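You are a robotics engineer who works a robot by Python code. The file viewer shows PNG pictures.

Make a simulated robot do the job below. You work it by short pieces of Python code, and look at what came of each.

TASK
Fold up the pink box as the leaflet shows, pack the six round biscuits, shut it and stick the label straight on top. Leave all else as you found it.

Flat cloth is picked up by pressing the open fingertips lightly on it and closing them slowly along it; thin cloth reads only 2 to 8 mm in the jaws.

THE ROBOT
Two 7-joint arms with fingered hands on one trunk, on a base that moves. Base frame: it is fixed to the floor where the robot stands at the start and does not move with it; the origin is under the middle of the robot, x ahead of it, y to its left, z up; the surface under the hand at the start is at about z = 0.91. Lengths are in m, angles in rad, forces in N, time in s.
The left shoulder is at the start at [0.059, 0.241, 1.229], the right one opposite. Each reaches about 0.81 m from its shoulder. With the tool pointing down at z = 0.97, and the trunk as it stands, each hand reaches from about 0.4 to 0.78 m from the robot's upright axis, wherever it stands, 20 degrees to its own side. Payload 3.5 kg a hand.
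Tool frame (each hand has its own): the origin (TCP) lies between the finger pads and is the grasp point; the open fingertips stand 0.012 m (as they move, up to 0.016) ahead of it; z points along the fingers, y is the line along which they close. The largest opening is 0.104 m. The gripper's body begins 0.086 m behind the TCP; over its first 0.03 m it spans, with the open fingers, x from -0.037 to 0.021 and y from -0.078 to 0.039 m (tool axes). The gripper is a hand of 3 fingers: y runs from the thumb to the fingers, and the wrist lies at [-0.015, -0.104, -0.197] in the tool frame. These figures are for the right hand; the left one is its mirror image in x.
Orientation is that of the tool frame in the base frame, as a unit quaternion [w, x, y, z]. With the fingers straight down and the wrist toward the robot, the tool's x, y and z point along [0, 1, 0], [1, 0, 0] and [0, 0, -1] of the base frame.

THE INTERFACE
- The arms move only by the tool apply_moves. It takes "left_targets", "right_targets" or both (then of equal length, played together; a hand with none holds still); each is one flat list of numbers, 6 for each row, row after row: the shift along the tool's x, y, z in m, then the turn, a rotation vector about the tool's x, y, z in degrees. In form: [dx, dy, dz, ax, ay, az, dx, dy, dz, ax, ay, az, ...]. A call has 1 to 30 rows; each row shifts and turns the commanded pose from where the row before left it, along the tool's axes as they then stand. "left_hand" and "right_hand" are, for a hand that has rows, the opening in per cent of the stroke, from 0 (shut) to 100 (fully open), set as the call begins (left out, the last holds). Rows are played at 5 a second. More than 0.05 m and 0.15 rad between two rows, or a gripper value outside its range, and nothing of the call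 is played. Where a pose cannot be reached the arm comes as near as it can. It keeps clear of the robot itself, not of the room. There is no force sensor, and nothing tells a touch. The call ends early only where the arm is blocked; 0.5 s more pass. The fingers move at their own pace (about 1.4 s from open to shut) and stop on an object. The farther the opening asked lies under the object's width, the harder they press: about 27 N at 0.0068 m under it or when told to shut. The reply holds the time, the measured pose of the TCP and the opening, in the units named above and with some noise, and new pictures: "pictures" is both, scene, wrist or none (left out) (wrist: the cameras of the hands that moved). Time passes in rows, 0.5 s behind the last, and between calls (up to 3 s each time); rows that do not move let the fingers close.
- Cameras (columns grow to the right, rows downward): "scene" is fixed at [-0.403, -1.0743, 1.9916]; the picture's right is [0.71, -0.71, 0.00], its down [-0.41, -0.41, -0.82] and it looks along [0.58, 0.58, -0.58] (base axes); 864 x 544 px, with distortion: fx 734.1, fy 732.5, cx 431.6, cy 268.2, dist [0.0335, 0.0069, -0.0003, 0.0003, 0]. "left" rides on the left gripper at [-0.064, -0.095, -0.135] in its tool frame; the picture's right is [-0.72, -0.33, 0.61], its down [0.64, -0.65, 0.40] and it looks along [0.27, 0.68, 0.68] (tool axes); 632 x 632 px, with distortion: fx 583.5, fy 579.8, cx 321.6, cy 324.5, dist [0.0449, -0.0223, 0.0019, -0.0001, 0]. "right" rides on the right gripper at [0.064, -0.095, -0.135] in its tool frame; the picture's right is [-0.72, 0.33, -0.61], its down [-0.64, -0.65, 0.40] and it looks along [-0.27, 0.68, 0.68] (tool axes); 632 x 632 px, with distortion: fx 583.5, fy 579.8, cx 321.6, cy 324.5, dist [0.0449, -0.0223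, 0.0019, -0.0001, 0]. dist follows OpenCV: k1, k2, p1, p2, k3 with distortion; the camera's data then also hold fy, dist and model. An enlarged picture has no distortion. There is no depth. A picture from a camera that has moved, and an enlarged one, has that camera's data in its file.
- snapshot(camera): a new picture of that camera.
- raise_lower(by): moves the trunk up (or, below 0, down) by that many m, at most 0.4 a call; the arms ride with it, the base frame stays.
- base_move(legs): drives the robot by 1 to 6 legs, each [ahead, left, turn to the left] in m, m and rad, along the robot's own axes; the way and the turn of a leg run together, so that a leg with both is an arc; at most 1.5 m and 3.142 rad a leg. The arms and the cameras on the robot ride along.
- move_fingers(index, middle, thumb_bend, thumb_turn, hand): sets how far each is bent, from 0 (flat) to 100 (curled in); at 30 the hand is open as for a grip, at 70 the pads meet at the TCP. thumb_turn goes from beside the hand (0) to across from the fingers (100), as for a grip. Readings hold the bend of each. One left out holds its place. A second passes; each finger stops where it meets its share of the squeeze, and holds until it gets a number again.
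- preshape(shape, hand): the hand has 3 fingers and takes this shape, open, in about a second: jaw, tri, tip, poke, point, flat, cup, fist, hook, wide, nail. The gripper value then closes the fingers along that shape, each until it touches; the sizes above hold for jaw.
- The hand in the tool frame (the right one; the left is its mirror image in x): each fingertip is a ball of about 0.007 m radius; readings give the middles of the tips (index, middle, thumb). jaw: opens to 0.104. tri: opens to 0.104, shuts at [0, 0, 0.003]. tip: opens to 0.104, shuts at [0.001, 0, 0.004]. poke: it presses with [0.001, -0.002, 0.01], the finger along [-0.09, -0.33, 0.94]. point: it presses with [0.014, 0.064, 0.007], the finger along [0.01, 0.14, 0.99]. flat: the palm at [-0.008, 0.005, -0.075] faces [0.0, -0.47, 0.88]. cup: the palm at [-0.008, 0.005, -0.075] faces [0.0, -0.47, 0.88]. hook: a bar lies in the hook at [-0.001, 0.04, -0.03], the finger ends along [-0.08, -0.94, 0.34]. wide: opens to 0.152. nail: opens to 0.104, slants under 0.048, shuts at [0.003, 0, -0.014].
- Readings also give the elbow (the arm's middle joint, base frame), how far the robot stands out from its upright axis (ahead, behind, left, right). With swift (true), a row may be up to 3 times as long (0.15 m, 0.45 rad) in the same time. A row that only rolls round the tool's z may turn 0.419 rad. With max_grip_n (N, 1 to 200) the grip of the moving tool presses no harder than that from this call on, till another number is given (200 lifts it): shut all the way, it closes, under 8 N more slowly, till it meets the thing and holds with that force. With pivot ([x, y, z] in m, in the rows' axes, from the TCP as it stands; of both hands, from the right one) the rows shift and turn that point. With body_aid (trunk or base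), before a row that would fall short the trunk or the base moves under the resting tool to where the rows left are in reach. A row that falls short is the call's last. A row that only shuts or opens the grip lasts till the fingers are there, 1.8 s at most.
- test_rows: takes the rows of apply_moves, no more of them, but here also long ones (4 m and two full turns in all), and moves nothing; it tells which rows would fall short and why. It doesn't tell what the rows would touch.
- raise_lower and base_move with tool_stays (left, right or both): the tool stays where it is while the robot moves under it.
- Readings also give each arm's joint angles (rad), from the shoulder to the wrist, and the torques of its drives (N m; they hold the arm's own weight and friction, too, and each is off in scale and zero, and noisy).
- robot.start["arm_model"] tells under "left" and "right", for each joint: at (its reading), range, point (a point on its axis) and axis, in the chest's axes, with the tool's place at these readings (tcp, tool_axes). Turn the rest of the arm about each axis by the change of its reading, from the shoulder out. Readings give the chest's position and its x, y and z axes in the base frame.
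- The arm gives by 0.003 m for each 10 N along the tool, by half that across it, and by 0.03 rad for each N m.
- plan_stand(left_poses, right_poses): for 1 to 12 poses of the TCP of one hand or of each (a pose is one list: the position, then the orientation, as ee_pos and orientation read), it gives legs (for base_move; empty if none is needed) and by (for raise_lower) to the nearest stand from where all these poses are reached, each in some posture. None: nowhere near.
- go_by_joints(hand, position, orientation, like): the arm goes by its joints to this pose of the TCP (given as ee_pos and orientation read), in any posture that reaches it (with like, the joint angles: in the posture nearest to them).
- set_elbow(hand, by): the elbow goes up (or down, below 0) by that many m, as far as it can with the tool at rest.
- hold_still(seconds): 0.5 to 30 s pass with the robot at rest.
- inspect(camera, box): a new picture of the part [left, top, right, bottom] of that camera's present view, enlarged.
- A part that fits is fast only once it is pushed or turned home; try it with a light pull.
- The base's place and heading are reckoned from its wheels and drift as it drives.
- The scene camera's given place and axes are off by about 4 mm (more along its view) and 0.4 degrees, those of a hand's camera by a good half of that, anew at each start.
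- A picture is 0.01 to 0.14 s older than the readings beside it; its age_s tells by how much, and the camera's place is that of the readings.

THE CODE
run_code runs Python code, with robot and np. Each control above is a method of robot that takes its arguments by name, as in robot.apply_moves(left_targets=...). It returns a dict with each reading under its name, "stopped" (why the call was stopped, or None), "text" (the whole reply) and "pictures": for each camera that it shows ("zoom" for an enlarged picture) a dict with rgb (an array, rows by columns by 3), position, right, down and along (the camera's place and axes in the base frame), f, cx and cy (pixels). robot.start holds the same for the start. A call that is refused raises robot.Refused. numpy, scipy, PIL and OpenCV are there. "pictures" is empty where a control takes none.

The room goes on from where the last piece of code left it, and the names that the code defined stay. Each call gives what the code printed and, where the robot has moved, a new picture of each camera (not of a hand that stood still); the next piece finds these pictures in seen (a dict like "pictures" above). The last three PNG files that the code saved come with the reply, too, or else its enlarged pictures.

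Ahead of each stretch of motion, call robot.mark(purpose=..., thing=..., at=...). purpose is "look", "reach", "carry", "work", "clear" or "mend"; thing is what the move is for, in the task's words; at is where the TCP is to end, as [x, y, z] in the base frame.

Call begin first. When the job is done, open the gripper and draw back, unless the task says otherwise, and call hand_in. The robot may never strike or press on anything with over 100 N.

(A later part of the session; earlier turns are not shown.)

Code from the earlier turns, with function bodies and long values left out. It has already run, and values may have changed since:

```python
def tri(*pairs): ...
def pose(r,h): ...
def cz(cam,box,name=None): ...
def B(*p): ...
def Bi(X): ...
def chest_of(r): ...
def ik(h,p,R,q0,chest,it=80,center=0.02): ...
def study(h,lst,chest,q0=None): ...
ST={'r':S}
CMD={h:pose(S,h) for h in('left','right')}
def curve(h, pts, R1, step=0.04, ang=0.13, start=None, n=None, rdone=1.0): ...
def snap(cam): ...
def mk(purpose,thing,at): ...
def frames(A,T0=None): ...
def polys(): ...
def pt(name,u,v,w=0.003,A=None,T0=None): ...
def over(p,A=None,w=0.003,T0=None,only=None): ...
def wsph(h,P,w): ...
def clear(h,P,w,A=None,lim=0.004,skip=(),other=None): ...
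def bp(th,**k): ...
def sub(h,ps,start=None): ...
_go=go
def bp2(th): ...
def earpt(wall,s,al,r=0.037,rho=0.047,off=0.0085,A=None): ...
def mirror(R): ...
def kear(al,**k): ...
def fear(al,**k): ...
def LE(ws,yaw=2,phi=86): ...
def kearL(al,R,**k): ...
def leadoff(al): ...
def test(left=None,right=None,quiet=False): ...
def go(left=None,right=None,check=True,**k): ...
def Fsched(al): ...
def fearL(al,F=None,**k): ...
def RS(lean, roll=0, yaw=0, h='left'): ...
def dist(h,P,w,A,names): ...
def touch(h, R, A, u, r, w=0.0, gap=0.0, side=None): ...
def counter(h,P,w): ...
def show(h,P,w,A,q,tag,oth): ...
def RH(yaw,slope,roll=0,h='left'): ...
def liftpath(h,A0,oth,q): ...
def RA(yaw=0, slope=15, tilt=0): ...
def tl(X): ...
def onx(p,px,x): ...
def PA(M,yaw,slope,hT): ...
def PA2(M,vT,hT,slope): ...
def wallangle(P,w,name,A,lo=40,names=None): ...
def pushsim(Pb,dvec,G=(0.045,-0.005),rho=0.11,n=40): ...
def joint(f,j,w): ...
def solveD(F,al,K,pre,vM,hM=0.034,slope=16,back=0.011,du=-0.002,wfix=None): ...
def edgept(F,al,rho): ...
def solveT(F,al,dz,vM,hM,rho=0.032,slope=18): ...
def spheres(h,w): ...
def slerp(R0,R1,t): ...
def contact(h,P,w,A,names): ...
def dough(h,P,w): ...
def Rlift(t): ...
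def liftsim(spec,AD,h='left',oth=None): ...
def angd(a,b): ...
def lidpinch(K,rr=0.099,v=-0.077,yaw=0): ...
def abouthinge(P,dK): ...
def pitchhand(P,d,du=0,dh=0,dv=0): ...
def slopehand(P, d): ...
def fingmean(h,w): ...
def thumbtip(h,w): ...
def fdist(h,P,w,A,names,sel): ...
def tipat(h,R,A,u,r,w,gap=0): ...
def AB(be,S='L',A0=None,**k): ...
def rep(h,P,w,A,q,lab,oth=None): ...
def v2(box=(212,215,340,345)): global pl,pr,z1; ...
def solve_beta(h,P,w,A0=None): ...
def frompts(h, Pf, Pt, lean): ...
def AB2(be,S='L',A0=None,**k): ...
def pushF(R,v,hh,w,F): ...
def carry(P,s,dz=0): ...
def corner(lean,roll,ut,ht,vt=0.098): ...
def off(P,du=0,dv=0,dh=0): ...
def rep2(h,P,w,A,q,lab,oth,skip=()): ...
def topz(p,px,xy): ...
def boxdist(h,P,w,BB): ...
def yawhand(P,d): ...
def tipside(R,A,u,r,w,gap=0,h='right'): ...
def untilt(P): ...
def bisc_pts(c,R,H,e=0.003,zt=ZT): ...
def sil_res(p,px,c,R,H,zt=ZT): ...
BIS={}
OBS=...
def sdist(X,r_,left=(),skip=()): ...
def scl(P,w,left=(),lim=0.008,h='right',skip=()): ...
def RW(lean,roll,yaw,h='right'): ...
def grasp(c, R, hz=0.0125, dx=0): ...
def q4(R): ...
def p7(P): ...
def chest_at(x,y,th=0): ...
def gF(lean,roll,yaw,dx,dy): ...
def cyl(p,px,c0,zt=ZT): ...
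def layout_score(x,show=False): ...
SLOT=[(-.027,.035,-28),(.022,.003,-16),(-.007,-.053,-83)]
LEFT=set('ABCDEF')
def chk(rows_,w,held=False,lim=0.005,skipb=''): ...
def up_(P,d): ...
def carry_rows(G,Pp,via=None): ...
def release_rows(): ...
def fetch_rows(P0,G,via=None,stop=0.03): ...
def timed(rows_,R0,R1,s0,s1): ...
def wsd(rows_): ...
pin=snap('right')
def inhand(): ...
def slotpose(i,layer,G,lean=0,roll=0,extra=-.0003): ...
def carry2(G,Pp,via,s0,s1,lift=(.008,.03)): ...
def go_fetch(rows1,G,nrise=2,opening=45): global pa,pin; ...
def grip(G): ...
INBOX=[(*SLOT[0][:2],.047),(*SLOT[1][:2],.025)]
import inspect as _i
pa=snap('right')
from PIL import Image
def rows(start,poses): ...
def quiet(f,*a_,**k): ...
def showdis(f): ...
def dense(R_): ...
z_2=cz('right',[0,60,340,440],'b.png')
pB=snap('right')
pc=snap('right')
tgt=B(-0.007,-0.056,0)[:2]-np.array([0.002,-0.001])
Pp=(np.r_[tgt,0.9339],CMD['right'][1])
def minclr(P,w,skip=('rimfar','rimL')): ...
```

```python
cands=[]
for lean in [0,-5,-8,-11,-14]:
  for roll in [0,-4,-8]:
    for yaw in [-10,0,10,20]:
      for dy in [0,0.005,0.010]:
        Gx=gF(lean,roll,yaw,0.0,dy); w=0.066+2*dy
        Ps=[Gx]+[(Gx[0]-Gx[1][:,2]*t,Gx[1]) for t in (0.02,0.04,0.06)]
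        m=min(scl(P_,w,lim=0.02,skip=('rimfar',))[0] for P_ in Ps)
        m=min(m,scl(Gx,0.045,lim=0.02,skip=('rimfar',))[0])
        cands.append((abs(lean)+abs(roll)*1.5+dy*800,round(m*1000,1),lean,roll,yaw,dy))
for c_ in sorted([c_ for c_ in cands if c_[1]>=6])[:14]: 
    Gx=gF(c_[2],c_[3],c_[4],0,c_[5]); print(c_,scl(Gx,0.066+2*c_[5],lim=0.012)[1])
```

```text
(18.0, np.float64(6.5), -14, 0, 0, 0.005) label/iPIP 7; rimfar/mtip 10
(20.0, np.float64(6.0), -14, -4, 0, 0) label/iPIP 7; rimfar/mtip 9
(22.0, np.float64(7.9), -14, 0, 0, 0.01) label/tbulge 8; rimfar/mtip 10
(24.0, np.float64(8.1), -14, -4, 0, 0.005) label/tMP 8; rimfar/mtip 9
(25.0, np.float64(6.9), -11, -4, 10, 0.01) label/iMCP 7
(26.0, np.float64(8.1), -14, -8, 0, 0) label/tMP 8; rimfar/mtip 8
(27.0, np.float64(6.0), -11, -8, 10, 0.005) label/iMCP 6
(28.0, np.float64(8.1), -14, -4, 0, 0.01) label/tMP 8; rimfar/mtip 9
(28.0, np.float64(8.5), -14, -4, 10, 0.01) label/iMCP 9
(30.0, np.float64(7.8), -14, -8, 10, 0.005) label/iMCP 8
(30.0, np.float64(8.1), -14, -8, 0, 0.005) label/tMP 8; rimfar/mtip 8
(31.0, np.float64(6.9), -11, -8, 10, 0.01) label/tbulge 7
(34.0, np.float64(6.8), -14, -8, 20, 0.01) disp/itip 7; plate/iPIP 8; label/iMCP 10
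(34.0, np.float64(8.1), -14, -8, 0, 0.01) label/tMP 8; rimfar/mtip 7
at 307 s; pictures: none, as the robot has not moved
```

```python
LN,RL,YW,DY=-14,-4,0,0.005
GF=gF(LN,RL,YW,0.0,DY); print(GF[0])
for ya in [-95,-83,-70,-55,-40,-20]:
    R_=RS(LN,RL,ya,'right'); Px=(B(-0.007,-0.056,0.003+0.022+0.015)-R_@np.array([-0.0012,0,0.003]),R_)
    RR=[up_(Px,.06),up_(Px,.03),Px]
    print(ya,[(i,x,y) for i,_,x,y in quiet(chk,RR,0.061,held=False,skipb='F',lim=0.012)],wsd(RR))
```

```text
[ 0.5861 -0.2588  0.9307]
-95 [(1, 'Rs/mDIP 12; Ri/mDIP 12', ''), (2, 'KR/mPIP 4; R/mPIP 7; Rs/mPIP 0; Ri/mPIP 0', ' inbox/mtip 9')] [0.31, 0.32, 0.32]
-83 [(0, 'lid/mPIP 11', ''), (1, 'lid/mPIP 10', ''), (2, 'K/mPIP 10; lid/mPIP 10; Rs/mPIP 11; Ri/mPIP 11', ' inbox/mtip 9')] [0.31, 0.31, 0.32]
-70 [(0, 'lid/mPIP 9', ''), (1, 'lid/mPIP 8', ''), (2, 'K/mPIP 8; lid/mPIP 7; FR/tIP 11; Rs/tIP 8; Ri/tIP 8', ' inbox/itip 6 inbox/mtip 9')] [0.31, 0.31, 0.32]
-55 [(0, 'lid/mPIP 10', ''), (1, 'lid/mPIP 9; FR/ttip 12; Rs/ttip 9; Ri/ttip 9', ''), (2, 'K/mPIP 8; lid/mPIP 8; FR/tIP 4; R/tIP 7; Rs/tIP 1; Ri/tIP 1', ' inbox/itip -3 inbox/mtip 9')] [0.32, 0.32, 0.33]
-40 [(1, 'FR/ttip 5; R/ttip 8; Rs/ttip 2; Ri/ttip 2', ''), (2, 'FR/tIP -3; R/tIP 1; Rs/tIP -5; Ri/tIP -6', ' inbox/itip -8 inbox/mtip 9')] [0.34, 0.34, 0.35]
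-20 [(1, 'FR/ttip 0; R/ttip 2; Rs/ttip -4; Ri/ttip -4', ' inbox/mtip 11'), (2, 'FR/tIP -9; dR/flange 12; R/tIP -5; Rs/tIP -8; Ri/tIP -11', ' inbox/mDIP -8 inbox/mtip 9')] [0.37, 0.37, 0.38]
at 307 s; pictures: none, as the robot has not moved
```

```python
G=GF; P0=CMD['right']
rise=[up_(P0,.04),up_(P0,.083)]
hov=(G[0]-G[1][:,2]*0.05,G[1])
mid=curve('right',[(.43,-.0,1.05),(.39,-.12,1.04),(.50,-.24,1.05),tuple(G[0]-G[1][:,2]*0.14),hov[0]],G[1],step=0.047,start=rise[-1],ang=0.14)
mid=timed(mid,P0[1],G[1],0.0,0.9)
R1_=rise+mid
for r_ in R1_: print(np.round(r_[0],3))
print(chk([P0]+R1_[:2],0.061,lim=0.007,skipb='F')); res=chk(dense(R1_[1:]),0.076,lim=0.009,skipb='F')
print(wsd(R1_)); test(right=R1_+[G])
```

```text
[0.434 0.005 0.974]
[0.434 0.005 1.017]
[ 0.428 -0.022  1.034]
[ 0.43  -0.056  1.04 ]
[ 0.438 -0.09   1.043]
[ 0.451 -0.122  1.045]
[ 0.469 -0.152  1.046]
[ 0.491 -0.179  1.046]
[ 0.516 -0.202  1.046]
[ 0.544 -0.223  1.042]
[ 0.573 -0.24   1.034]
[ 0.597 -0.251  1.013]
[ 0.598 -0.255  0.979]
0 [0.434, 0.005, 0.934]   inbox/itip 3
[(0, [0.434, 0.005, 0.934], '', ' inbox/itip 3')]
9 [0.442, -0.101, 1.043] dR/mPIP 7 
10 [0.446, -0.111, 1.044] dR/mPIP 3 
11 [0.451, -0.122, 1.045] dR/mPIP -0 
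12 [0.457, -0.132, 1.045] dR/mPIP 1 
13 [0.463, -0.142, 1.046] dR/mPIP 6 
[0.33, 0.33, 0.3, 0.27, 0.26, 0.27, 0.3, 0.33, 0.38, 0.42, 0.47, 0.51, 0.52]
14 every row is in reach
at 307 s; pictures: scene
```

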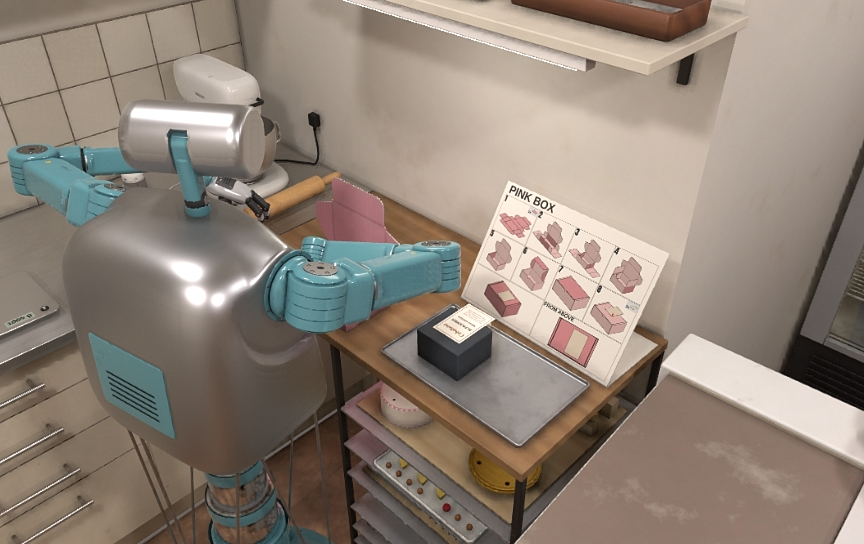

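```python
mid=curve('right',[(.425,-.0,1.045),(.37,-.13,1.035),(.47,-.28,1.05),tuple(G[0]-G[1][:,2]*0.14),hov[0]],G[1],step=0.047,start=rise[-1],ang=0.14)
mid=timed(mid,P0[1],G[1],0.0,0.8)
R1_=rise+mid
for r_ in R1_: print(np.round(r_[0],3))
res=chk(dense(R1_[1:]),0.076,lim=0.009,skipb='F')
print(wsd(R1_))
if not res and min(wsd(R1_))>=0.25:
    go_fetch(R1_,G,nrise=2,opening=50)
    Image.fromarray(pin['rgb']).save('a.png')
```

```text
[0.434 0.005 0.974]
[0.434 0.005 1.017]
[ 0.423 -0.024  1.032]
[ 0.42  -0.06   1.036]
[ 0.424 -0.097  1.039]
[ 0.434 -0.131  1.042]
[ 0.451 -0.164  1.043]
[ 0.473 -0.193  1.044]
[ 0.5   -0.217  1.044]
[ 0.531 -0.236  1.042]
[ 0.564 -0.249  1.034]
[ 0.593 -0.254  1.014]
[ 0.598 -0.255  0.979]
[0.33, 0.33, 0.29, 0.26, 0.25, 0.26, 0.29, 0.33, 0.38, 0.43, 0.48, 0.51, 0.52]
opened 0.0591
right p [ 0.5988 -0.2542  0.9802] dev mm [0.6 1.2 1.1] deg [ 0.2 -0.2  0.4] w 0.0766 q [ 1.44  0.78 -1.57  1.01  2.15 -1.35 -1.18] tq [17.11, 2.31, 3.75, 0.18, 0.41, -0.11, 0.03]
at 313 s; pictures: scene, right, a.png
```

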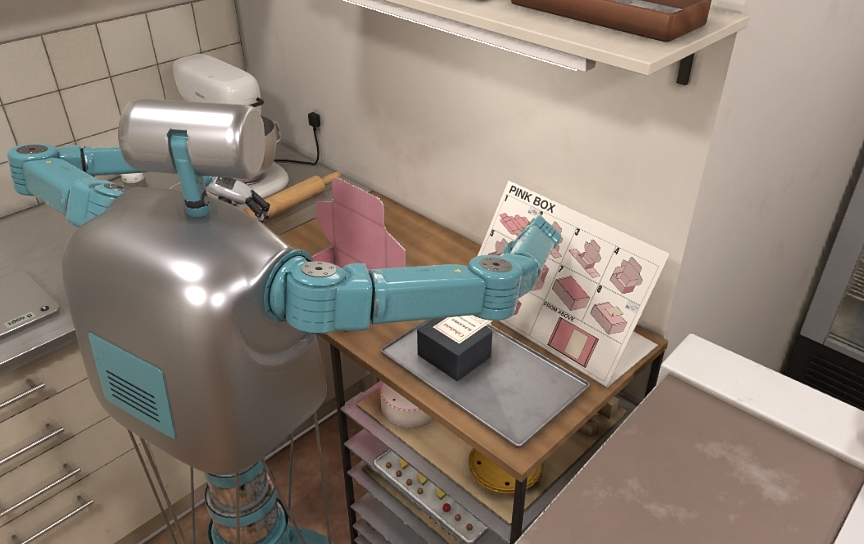

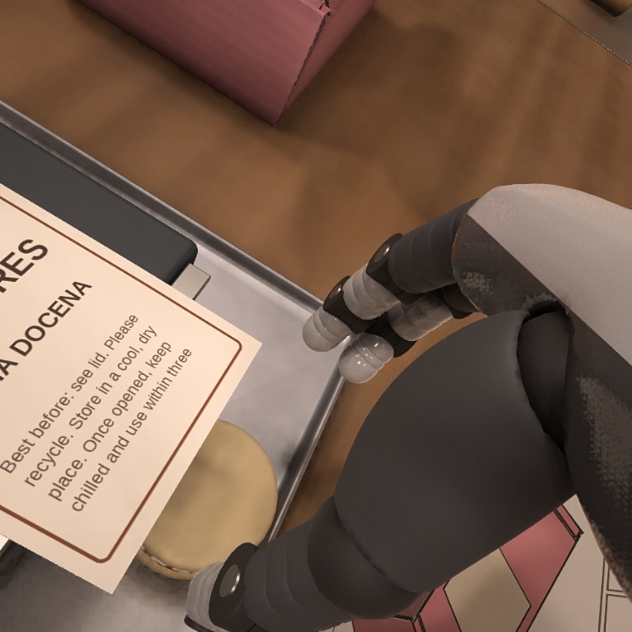

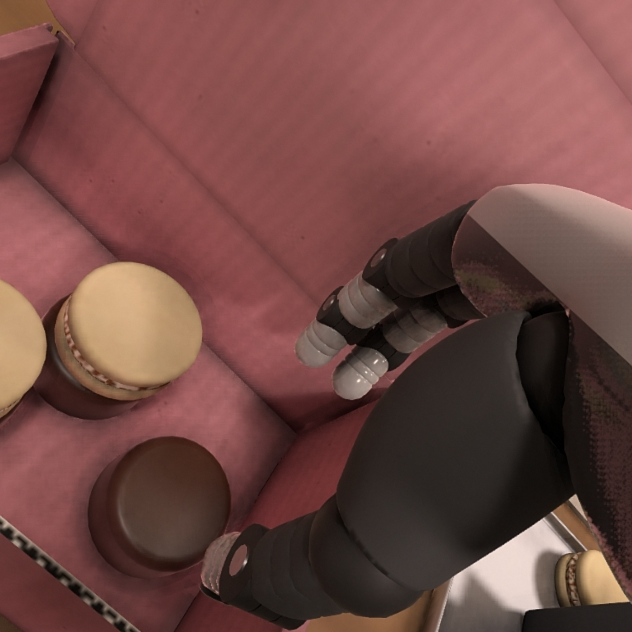

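```python
pF=pa
print('F',cyl(pa,[(222,419),(258,445),(277,490),(178,579),(145,565)],BIS['F']))
c_,res_=cyl(pin,[(88,508),(112,460),(170,436),(231,500),(150,577),(105,555)],np.r_[B(-.007,-.056,0)[:2],.026,.0217],zt=0.9127)
print('A',Bi(np.r_[c_,.92]),res_)
print(tri((pa,(262,343)),(z_2,(262,121))),tri((pa,(112,594)),(z_2,(426,508)),(pB,(360,293))))
```

```text
F (array([ 0.5856, -0.2627]), array([-2.8,  0.2, -0.9, -0.9, -1.5]))
A [-0.0093 -0.0572  0.0103] [-0.8 -0.7  1.4  0.2 -0.2  1.5]
(array([ 0.574 , -0.2369,  0.9888]), [0.0001, 0.0001]) (array([ 0.5742, -0.3129,  0.9886]), [0.0008, 0.0001, 0.0008])
at 313 s; pictures: none, as the robot has not moved
```

```python
BIS['F'][:2]=(0.5860,-0.2632); SLOT[2]=(-0.0088,-0.057,-83); INBOX[2]=(-0.009,-0.057,0.025)
G=gF(LN,RL,YW,0.0,DY)
R_=[(G[0]-G[1][:,2]*t,G[1]) for t in (0.024,0.008,0)]
res=chk(R_,0.076,skipb='F',lim=0.006)
if not res:
    mk('reach','round biscuit',G[0])
    r=go(right=R_,rh=50)
    r=grip(G); print(inhand())
```

```text
right p [ 0.5858 -0.2568  0.9314] dev mm [0.2 1.2 0.7] deg [ 0.1 -0.4  0.3] w 0.0765 q [ 1.33  0.79 -1.55  1.03  2.13 -1.26 -1.22] tq [15.23, 2.13, 3.66, 0.25, 0.33, -0.15, -0.07]
right p [ 0.5858 -0.2567  0.9309] dev mm [0.2 1.3 0.2] deg [ 0.1 -0.3  0.3] w 0.0439 q [ 1.33  0.79 -1.55  1.03  2.13 -1.26 -1.22] tq [16.67, 3.38, 3.63, 0.65, 0.46, -0.14, 0.01]
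[[0.006, 0.0277, 0.0044], [-0.0107, 0.0283, 0.0043], [-0.0003, -0.0331, 0.0028]]
[-0.0038 -0.0021  0.003 ]
at 317 s; pictures: scene, right
```

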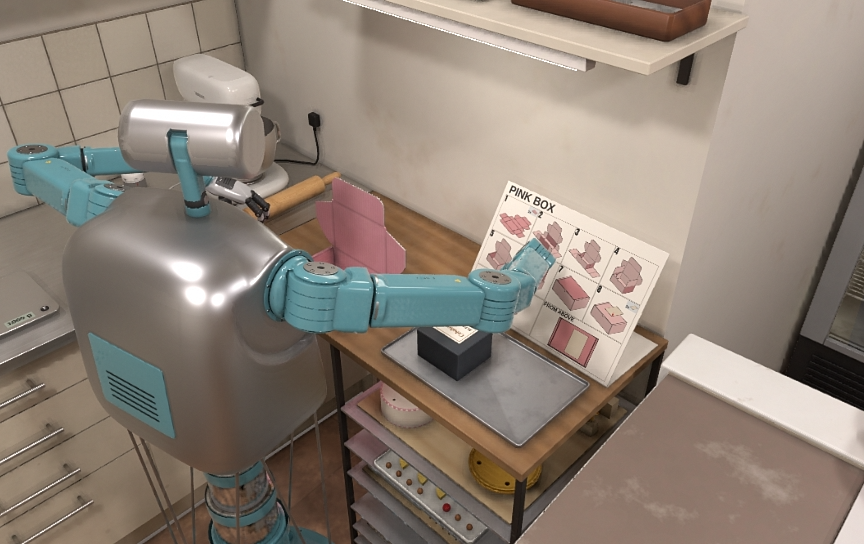

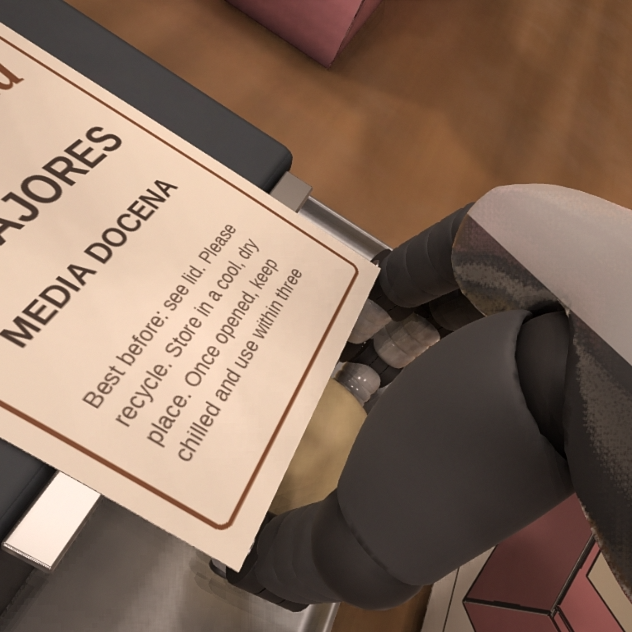

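```python
pG=snap('right')
Pp=slotpose(2,1,G,lean=LN,roll=RL); print(Pp[0])
sh=lambda P,*d_:(P[0]+np.array(d_),P[1])
pre=[sh(G,0.001,0,.011),sh(G,.012,.002,.024),sh(G,.025,.005,.048),sh(G,.025,.008,.08)]
top=(np.r_[Pp[0][:2],1.012],Pp[1])
mid=curve('right',[(.60,-.25,1.06),(.46,-.28,1.05),(.37,-.13,1.03),(.428,0,1.055),top[0]],Pp[1],step=0.046,start=pre[-1],ang=0.14)
mid=timed(mid,G[1],Pp[1],0.2,1.0)
RW_=pre+mid
for r_ in RW_: print(np.round(r_[0],3))
res=chk([G]+dense(RW_),0.044,held=True,skipb='F',lim=0.008)
print(wsd(RW_)); test(right=RW_)
```

```text
in hand [-0.0038 -0.0021  0.003 ] hz 0.0147
[0.4365 0.0065 0.9528]
[ 0.587 -0.258  0.942]
[ 0.598 -0.256  0.955]
[ 0.611 -0.253  0.979]
[ 0.611 -0.25   1.011]
[ 0.585 -0.251  1.034]
[ 0.551 -0.246  1.042]
[ 0.517 -0.233  1.045]
[ 0.488 -0.213  1.045]
[ 0.462 -0.188  1.044]
[ 0.443 -0.158  1.043]
[ 0.429 -0.125  1.042]
[ 0.422 -0.09   1.04 ]
[ 0.42  -0.054  1.037]
[ 0.426 -0.019  1.032]
[0.437 0.006 1.012]
0 [0.586, -0.258, 0.931]  label/tMP 8
[0.51, 0.52, 0.53, 0.53, 0.5, 0.47, 0.42, 0.37, 0.33, 0.29, 0.27, 0.26, 0.26, 0.28, 0.31]
15 every row is in reach
at 317 s; pictures: scene
```

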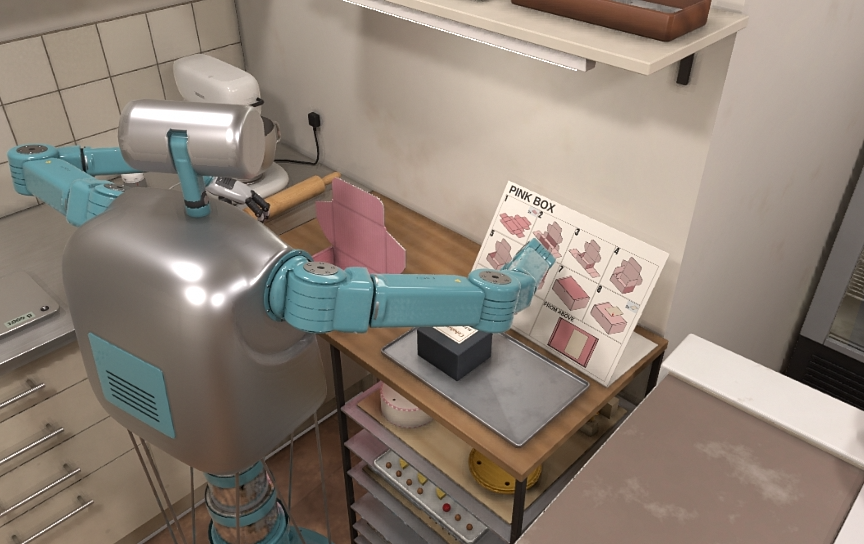

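```python
mk('carry','round biscuit',Pp[0])
r=go(right=RW_,rh=0,max_grip_n=9)
print(r['right_fingertips'],inhand())
pc=snap('right'); pl=snap('left'); Image.fromarray(pl['rgb']).save('a.png')
```

```text
right p [0.435  0.0063 1.0119] dev mm [-1.5 -0.2 -0.1] deg [ 0.1 -0.2  0.2] w 0.0437 q [ 1.46  0.43 -1.66  2.17  0.72 -1.5   1.96] tq [15.27, 0.44, 4.58, 1.3, -0.67, 0.03, -0.02]
[[0.0063, 0.0275, 0.0033], [-0.0107, 0.0283, 0.0043], [-0.0003, -0.0331, 0.0028]] [-0.0041 -0.0022  0.003 ]
at 322 s; pictures: scene, right, a.png
```

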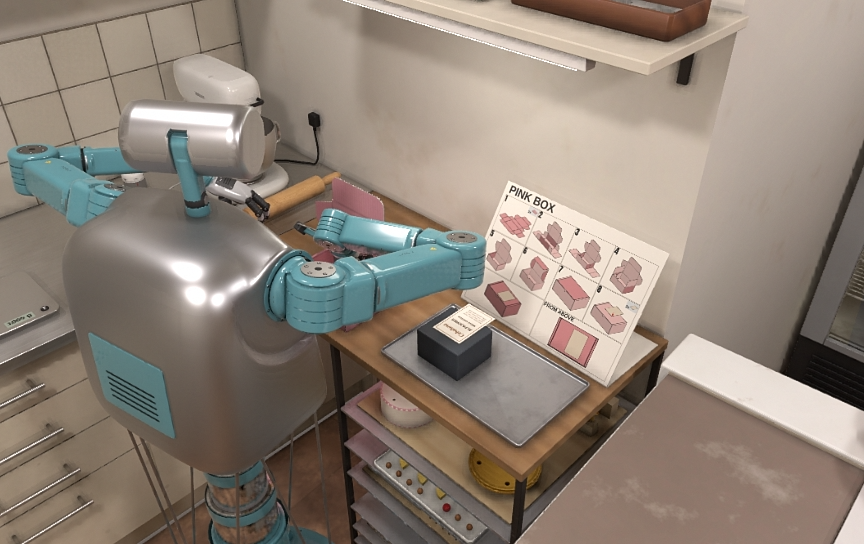

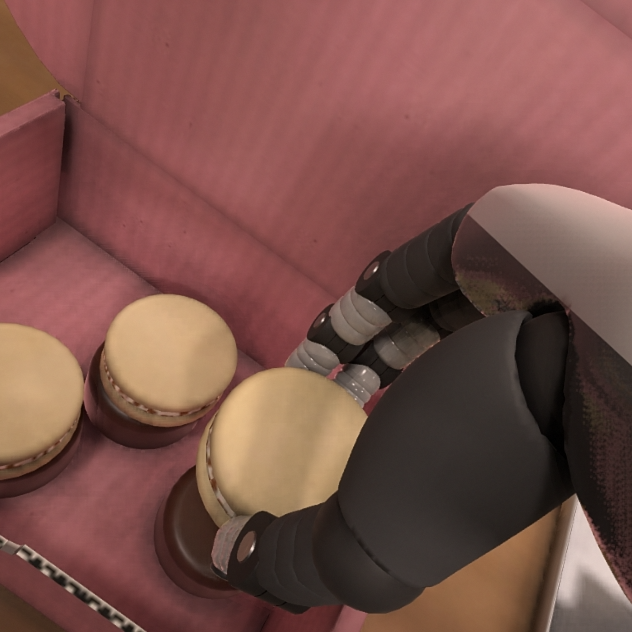

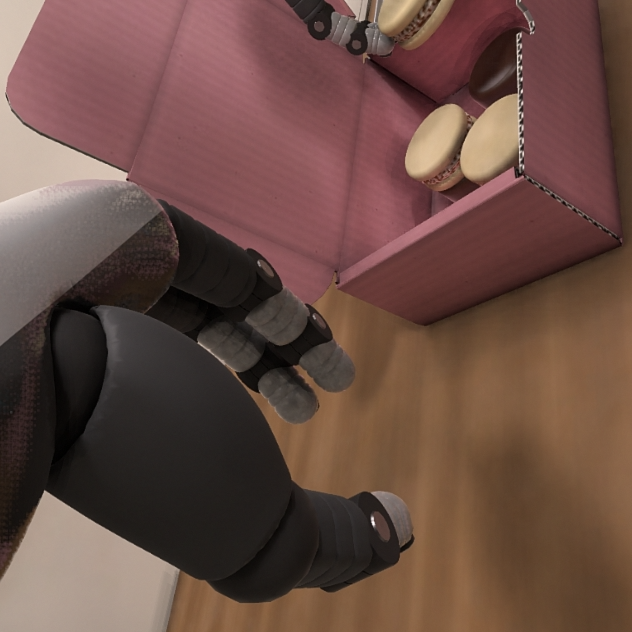

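```python
pp=pose(ST['r'],'right')
c_,res_=cyl(pc,[(197,465),(215,412),(290,368),(340,385),(205,505),(365,418)],np.r_[pp[0][:2],0.026,0.0217],zt=pp[0][2]-0.0184)
c2,res2=cyl(pc,[(154,530),(170,487),(165,570),(205,597)],np.r_[pp[0][:2],0.026,0.0217],zt=0.9127)
print(c_,res_,c2,res2, Bi(np.r_[c2,.92]))
dxy=c2-c_; print(dxy)
Pq=(np.r_[CMD['right'][0][:2]+np.clip(dxy,-.005,.005)*0.8,Pp[0][2]],Pp[1])
R_=[up_(Pq,.036),up_(Pq,.012),up_(Pq,.004),Pq]
res=chk(R_,0.061,held=False,skipb='F',lim=0.005)
if not res:
    r=go(right=R_,rh=0,max_grip_n=9)
    pl=snap('left'); Image.fromarray(pl['rgb']).save('a.png')
```

```text
[0.4318 0.0072] [ 1.  -0.4  0.6 -1.5 -0.6  1.1] [0.4323 0.0053] [ 0.4 -0.9  0.5 -0.7] [-0.011  -0.0549  0.0103]
[ 0.0005 -0.0019]
right p [0.4349 0.0053 0.9536] dev mm [-2.   0.4  0.8] deg [ 0.  -0.1  0.4] w 0.0437 q [ 1.35  0.42 -1.75  2.1   0.56 -1.41  1.98] tq [13.7, -0.69, 4.14, 1.32, -0.58, -0.02, 0.04]
at 323 s; pictures: scene, right, a.png
```

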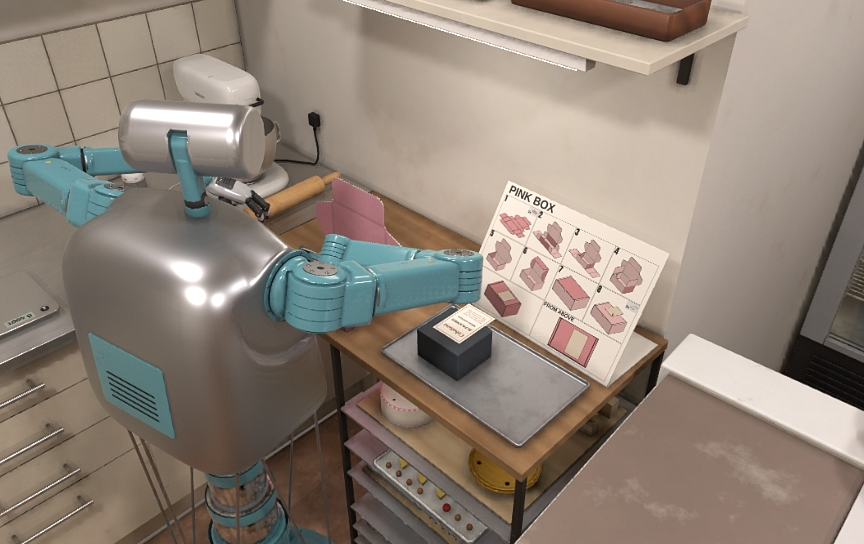

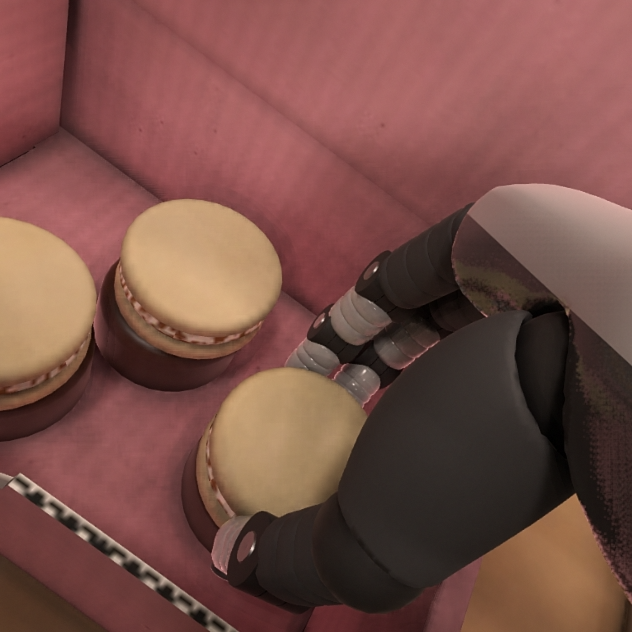

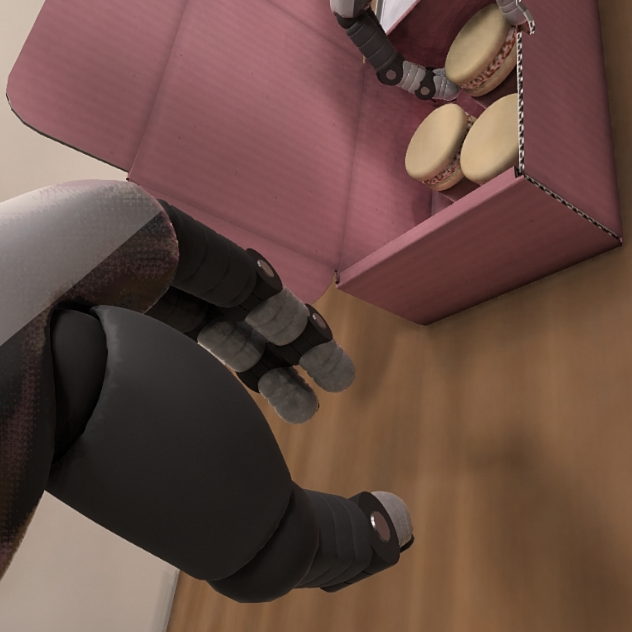

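```python
LEFT.discard('F'); INBOX[2]=(-0.011,-0.055,0.047)
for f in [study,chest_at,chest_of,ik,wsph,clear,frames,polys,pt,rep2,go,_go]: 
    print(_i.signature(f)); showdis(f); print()
```

```text
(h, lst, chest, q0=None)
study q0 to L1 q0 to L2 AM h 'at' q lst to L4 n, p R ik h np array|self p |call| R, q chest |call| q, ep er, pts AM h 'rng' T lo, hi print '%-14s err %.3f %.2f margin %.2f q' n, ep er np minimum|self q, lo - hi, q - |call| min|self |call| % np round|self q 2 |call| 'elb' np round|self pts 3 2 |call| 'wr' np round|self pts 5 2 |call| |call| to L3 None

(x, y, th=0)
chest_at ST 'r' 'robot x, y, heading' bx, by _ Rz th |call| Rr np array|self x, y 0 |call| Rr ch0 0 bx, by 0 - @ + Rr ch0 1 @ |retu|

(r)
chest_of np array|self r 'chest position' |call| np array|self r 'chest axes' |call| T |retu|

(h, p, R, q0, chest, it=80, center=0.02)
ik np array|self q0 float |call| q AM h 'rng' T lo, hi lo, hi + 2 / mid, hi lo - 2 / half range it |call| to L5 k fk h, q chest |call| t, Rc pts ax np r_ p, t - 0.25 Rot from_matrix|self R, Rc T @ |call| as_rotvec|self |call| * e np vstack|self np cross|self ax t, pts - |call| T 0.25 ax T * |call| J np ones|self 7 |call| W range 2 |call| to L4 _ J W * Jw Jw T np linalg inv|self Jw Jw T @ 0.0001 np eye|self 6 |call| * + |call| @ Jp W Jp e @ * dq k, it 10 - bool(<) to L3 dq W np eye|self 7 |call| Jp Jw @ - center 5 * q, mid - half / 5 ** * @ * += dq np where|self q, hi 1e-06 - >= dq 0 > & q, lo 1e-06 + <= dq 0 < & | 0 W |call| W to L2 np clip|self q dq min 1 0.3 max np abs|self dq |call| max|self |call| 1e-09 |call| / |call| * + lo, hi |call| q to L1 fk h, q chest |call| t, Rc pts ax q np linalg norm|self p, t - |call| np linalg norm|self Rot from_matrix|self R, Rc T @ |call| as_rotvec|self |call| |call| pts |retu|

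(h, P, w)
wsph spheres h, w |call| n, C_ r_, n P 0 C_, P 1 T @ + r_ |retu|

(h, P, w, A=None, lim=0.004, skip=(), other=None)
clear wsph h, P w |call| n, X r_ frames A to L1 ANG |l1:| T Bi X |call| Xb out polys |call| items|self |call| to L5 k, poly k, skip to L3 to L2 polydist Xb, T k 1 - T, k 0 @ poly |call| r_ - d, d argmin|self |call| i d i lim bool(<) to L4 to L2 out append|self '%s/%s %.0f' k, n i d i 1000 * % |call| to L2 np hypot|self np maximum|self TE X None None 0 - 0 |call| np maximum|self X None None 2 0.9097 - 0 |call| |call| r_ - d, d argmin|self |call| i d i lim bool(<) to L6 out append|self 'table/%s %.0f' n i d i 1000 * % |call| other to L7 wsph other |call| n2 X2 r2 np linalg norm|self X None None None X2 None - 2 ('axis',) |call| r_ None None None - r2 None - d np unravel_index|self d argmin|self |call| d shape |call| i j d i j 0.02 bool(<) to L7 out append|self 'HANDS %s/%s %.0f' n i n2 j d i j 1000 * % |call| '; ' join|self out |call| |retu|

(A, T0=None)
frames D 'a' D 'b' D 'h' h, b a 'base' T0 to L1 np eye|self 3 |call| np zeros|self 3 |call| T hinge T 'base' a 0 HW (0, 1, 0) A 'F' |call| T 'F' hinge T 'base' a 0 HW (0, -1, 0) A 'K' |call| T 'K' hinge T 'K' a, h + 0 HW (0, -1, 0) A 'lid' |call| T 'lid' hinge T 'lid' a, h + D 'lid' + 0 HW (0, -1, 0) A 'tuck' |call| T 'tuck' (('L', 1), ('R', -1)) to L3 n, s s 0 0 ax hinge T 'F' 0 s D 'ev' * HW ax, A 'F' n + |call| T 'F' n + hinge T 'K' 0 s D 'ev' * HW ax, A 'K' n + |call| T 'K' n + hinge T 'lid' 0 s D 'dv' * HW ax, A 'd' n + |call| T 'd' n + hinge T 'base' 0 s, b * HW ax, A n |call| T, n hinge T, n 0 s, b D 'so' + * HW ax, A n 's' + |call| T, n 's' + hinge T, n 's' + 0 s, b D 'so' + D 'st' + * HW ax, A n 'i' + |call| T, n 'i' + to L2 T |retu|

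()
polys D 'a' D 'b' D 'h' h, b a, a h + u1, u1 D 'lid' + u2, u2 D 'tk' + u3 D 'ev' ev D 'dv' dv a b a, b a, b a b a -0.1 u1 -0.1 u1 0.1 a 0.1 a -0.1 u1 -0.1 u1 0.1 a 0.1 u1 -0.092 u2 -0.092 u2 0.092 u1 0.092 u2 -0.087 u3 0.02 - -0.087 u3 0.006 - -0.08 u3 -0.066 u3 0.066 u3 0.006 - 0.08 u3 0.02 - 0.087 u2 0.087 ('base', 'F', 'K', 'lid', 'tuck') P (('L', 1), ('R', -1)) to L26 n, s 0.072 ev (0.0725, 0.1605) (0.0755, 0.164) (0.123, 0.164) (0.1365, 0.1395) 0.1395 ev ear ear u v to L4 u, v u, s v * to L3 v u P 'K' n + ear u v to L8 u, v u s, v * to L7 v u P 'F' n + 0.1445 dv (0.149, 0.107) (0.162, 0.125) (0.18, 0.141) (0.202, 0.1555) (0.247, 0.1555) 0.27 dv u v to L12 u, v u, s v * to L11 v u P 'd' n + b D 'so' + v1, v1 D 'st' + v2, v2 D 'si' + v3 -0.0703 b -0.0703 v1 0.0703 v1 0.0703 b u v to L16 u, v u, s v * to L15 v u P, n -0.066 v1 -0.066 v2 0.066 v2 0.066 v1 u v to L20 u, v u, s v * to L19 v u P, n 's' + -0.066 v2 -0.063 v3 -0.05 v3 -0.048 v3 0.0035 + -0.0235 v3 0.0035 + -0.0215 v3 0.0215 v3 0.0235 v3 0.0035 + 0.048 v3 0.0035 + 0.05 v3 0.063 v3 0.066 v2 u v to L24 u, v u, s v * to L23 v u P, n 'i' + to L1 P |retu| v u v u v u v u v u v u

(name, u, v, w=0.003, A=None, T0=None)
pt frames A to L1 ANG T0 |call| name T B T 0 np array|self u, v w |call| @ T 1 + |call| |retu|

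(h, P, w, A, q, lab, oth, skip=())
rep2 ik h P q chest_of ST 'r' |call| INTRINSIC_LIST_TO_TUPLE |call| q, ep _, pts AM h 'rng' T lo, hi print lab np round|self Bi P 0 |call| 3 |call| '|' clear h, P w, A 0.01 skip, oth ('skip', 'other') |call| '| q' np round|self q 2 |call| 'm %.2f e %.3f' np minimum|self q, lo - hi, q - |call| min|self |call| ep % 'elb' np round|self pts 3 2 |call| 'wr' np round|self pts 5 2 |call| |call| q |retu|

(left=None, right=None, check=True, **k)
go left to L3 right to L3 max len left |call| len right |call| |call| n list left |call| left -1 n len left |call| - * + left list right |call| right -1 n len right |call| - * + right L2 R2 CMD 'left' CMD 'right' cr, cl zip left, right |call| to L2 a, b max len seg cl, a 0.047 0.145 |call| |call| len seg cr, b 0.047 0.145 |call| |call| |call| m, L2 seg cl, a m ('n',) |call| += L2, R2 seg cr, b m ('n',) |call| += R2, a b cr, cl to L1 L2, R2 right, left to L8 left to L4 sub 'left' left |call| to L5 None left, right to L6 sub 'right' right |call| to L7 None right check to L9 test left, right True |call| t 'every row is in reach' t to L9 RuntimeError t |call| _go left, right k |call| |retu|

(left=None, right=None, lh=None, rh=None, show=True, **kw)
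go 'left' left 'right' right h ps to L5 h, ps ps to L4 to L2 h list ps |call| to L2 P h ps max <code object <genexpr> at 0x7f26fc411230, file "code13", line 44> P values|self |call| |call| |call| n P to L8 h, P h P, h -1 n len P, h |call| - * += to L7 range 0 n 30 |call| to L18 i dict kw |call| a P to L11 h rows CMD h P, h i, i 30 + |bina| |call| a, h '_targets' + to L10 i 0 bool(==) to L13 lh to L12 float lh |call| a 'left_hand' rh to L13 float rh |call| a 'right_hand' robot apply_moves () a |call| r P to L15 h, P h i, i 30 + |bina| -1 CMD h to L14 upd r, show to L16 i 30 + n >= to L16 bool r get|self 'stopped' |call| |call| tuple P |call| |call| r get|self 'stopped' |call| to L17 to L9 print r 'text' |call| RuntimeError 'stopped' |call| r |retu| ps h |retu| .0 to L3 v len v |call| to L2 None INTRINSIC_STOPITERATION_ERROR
at 323 s; pictures: none, as the robot has not moved
```

```python
am=robot.start['arm_model']
for h_ in ['left','right']:
    print(h_)
    for k,v in am[h_].items(): print(' ',k,v)
print(ST['r']['text'])
print({k:np.round(v,4).tolist() for k,v in polys().items() if k in ('lid','tuck','dL','dR','L','Ls','Li','F','K')})
```

```text
left
  at [0.80634, 0.94579, -0.05952, 2.16403, 1.03446, -1.90677, 0.53617]
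  range [[-1.15192, 2.96706], [-0.40143, 2.56563], [-2.56563, 2.56563], [0.03491, 2.51327], [-2.86234, 2.86234], [-2.00713, 2.00713], [-3.00197, 3.00197]]
  point [[0.02, 0.1735, 0.0], [0.02, 0.2405, 0.0], [0.0582, 0.3139, -0.0366], [0.1682, 0.4841, -0.1024], [0.2225, 0.4599, -0.0301], [0.2918, 0.3686, 0.1206], [0.3294, 0.3686, 0.0805]]
  axis [[0.0, -1.0, 0.0], [0.6922, 0.0, 0.7217], [-0.4223, -0.8109, 0.405], [0.543, -0.5841, -0.6033], [-0.3657, 0.4823, -0.796], [-0.3723, -0.8597, -0.3498], [-0.6848, 0.0, 0.7288]]
  slides [False, False, False, False, False, False, False]
  tcp [0.4169, 0.3535, -0.0642]
  tool_axes [[0.0, 1.0, 0.0], [0.9941, 0.0, 0.1083], [0.1083, 0.0, -0.9941]]
  A [[ 0.     -1.      0.    ]
 [ 0.6922  0.      0.7217]
 [-0.4223 -0.8109  0.405 ]
 [ 0.543  -0.5841 -0.6033]
 [-0.3657  0.4823 -0.796 ]
 [-0.3723 -0.8597 -0.3498]
 [-0.6848  0.      0.7288]]
  P [[ 0.02    0.1735  0.    ]
 [ 0.02    0.2405  0.    ]
 [ 0.0582  0.3139 -0.0366]
 [ 0.1682  0.4841 -0.1024]
 [ 0.2225  0.4599 -0.0301]
 [ 0.2918  0.3686  0.1206]
 [ 0.3294  0.3686  0.0805]]
  rng [[-1.1519  2.9671]
 [-0.4014  2.5656]
 [-2.5656  2.5656]
 [ 0.0349  2.5133]
 [-2.8623  2.8623]
 [-2.0071  2.0071]
 [-3.002   3.002 ]]
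  R0 [[ 0.      0.9941  0.1083]
 [ 1.      0.      0.    ]
 [ 0.      0.1083 -0.9941]]
right
  at [0.61994, -0.1316, -0.50283, 2.06647, -0.1974, -2.00346, 0.40474]
  range [[-1.15192, 2.96706], [-0.40143, 2.56563], [-2.56563, 2.56563], [0.03491, 2.51327], [-2.86234, 2.86234], [-2.00713, 2.00713], [-3.00197, 3.00197]]
  point [[0.02, -0.1735, 0.0], [0.02, -0.2405, 0.0], [0.0721, -0.2287, -0.073], [0.2132, -0.1872, -0.2272], [0.2656, -0.1455, -0.1619], [0.3263, -0.0777, 0.0041], [0.364, -0.0777, -0.036]]
  axis [[0.0, -1.0, 0.0], [-0.8139, 0.0, -0.581], [0.576, 0.1312, -0.8069], [0.459, -0.8686, 0.1865], [0.3211, 0.3579, 0.8768], [0.2876, -0.919, 0.2698], [0.6846, 0.0002, -0.7289]]
  slides [False, False, False, False, False, False, False]
  tcp [0.4515, -0.0626, -0.1807]
  tool_axes [[-0.0006, 1.0, -0.0003], [0.9941, 0.0007, 0.108], [0.108, -0.0002, -0.9941]]
  A [[ 0.     -1.      0.    ]
 [-0.8139  0.     -0.581 ]
 [ 0.576   0.1312 -0.8069]
 [ 0.459  -0.8686  0.1865]
 [ 0.3211  0.3579  0.8768]
 [ 0.2876 -0.919   0.2698]
 [ 0.6846  0.0002 -0.7289]]
  P [[ 0.02   -0.1735  0.    ]
 [ 0.02   -0.2405  0.    ]
 [ 0.0721 -0.2287 -0.073 ]
 [ 0.2132 -0.1872 -0.2272]
 [ 0.2656 -0.1455 -0.1619]
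 [ 0.3263 -0.0777  0.0041]
 [ 0.364  -0.0777 -0.036 ]]
  rng [[-1.1519  2.9671]
 [-0.4014  2.5656]
 [-2.5656  2.5656]
 [ 0.0349  2.5133]
 [-2.8623  2.8623]
 [-2.0071  2.0071]
 [-3.002   3.002 ]]
  R0 [[-0.0006  0.9942  0.108 ]
 [ 1.      0.0007 -0.0002]
 [-0.0003  0.108  -0.9942]]
clock: 322.8
left_ee_pos: [0.379, 0.2975, 1.0593]
left_orientation: [0.045, 0.944, 0.292, 0.149]
left_grip_width: 0.0376
left_shape: jaw
left_bend: [56.0, 56.0, 55.0, 100.0]
left_fingertips: [[-0.0051, 0.0254, 0.0041], [0.0107, 0.0246, 0.0041], [0.0001, -0.026, 0.0033]]
left_joint angles: [1.182, 1.534, -1.264, 2.145, 1.864, -0.66, -0.873]
left_joint torques: [6.51, 3.62, 6.0, 1.03, 0.23, 0.57, 0.07]
left_elbow: [0.0088, 0.4738, 1.2687]
right_ee_pos: [0.4349, 0.0053, 0.9536]
right_orientation: [-0.114, 0.655, 0.745, 0.055]
right_grip_width: 0.0437
right_shape: wide
right_bend: [54.0, 54.0, 53.0, 100.0]
right_fingertips: [[0.0063, 0.0275, 0.0033], [-0.0107, 0.0283, 0.0043], [-0.0003, -0.0331, 0.0028]]
right_joint angles: [1.354, 0.422, -1.752, 2.096, 0.56, -1.41, 1.979]
right_joint torques: [13.7, -0.69, 4.14, 1.32, -0.58, -0.02, 0.04]
right_elbow: [0.4273, -0.3372, 1.1902]
right joints allow a turn about the tool's z of: [1.396, -6.283]
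trunk travel left (down, up): [-0.375, 0.379]
robot x, y, heading: [0.039, -0.0709, 0.215]
stands out: [0.466, 0.24, 0.605, 0.399]
chest position: [0.0683, -0.0675, 1.2801]
chest axes: [[0.9741, 0.2131, -0.0756], [-0.2137, 0.9769, 0.0], [0.0739, 0.0162, 0.9971]]
{'F': [[-0.0685, -0.1], [-0.1415, -0.1], [-0.1415, 0.1], [-0.0685, 0.1]], 'K': [[0.0685, -0.1], [0.1415, -0.1], [0.1415, 0.1], [0.0685, 0.1]], 'lid': [[0.1415, -0.092], [0.276, -0.092], [0.276, 0.092], [0.1415, 0.092]], 'tuck': [[0.276, -0.087], [0.324, -0.087], [0.338, -0.08], [0.344, -0.066], [0.344, 0.066], [0.338, 0.08], [0.324, 0.087], [0.276, 0.087]], 'dL': [[0.1445, 0.0905], [0.149, 0.107], [0.162, 0.125], [0.18, 0.141], [0.202, 0.1555], [0.247, 0.1555], [0.27, 0.0905]], 'L': [[-0.0703, 0.1025], [-0.0703, 0.175], [0.0703, 0.175], [0.0703, 0.1025]], 'Ls': [[-0.066, 0.175], [-0.066, 0.1815], [0.066, 0.1815], [0.066, 0.175]], 'Li': [[-0.066, 0.1815], [-0.063, 0.2535], [-0.05, 0.2535], [-0.048, 0.257], [-0.0235, 0.257], [-0.0215, 0.2535], [0.0215, 0.2535], [0.0235, 0.257], [0.048, 0.257], [0.05, 0.2535], [0.063, 0.2535], [0.066, 0.1815]], 'dR': [[0.1445, -0.0905], [0.149, -0.107], [0.162, -0.125], [0.18, -0.141], [0.202, -0.1555], [0.247, -0.1555], [0.27, -0.0905]]}
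at 323 s; pictures: none, as the robot has not moved
```

```python
pl=snap('left')
def ov(p,name,only=None,A=None):
    o=over(p,A,only=only)
    (o if isinstance(o,Image.Image) else Image.fromarray(np.array(o))).save(name)
ov(pl,'a.png',only=['lid','tuck','dL','dR','K','L','F','Ls'])
z1=cz('scene',[300,165,420,285]); ov(z1,'b.png',only=['lid','tuck','dL','dR','K'])
z2=cz('left',[290,230,390,330],'c.png')
```

```text
at 323 s; pictures: a.png, b.png, c.png
```

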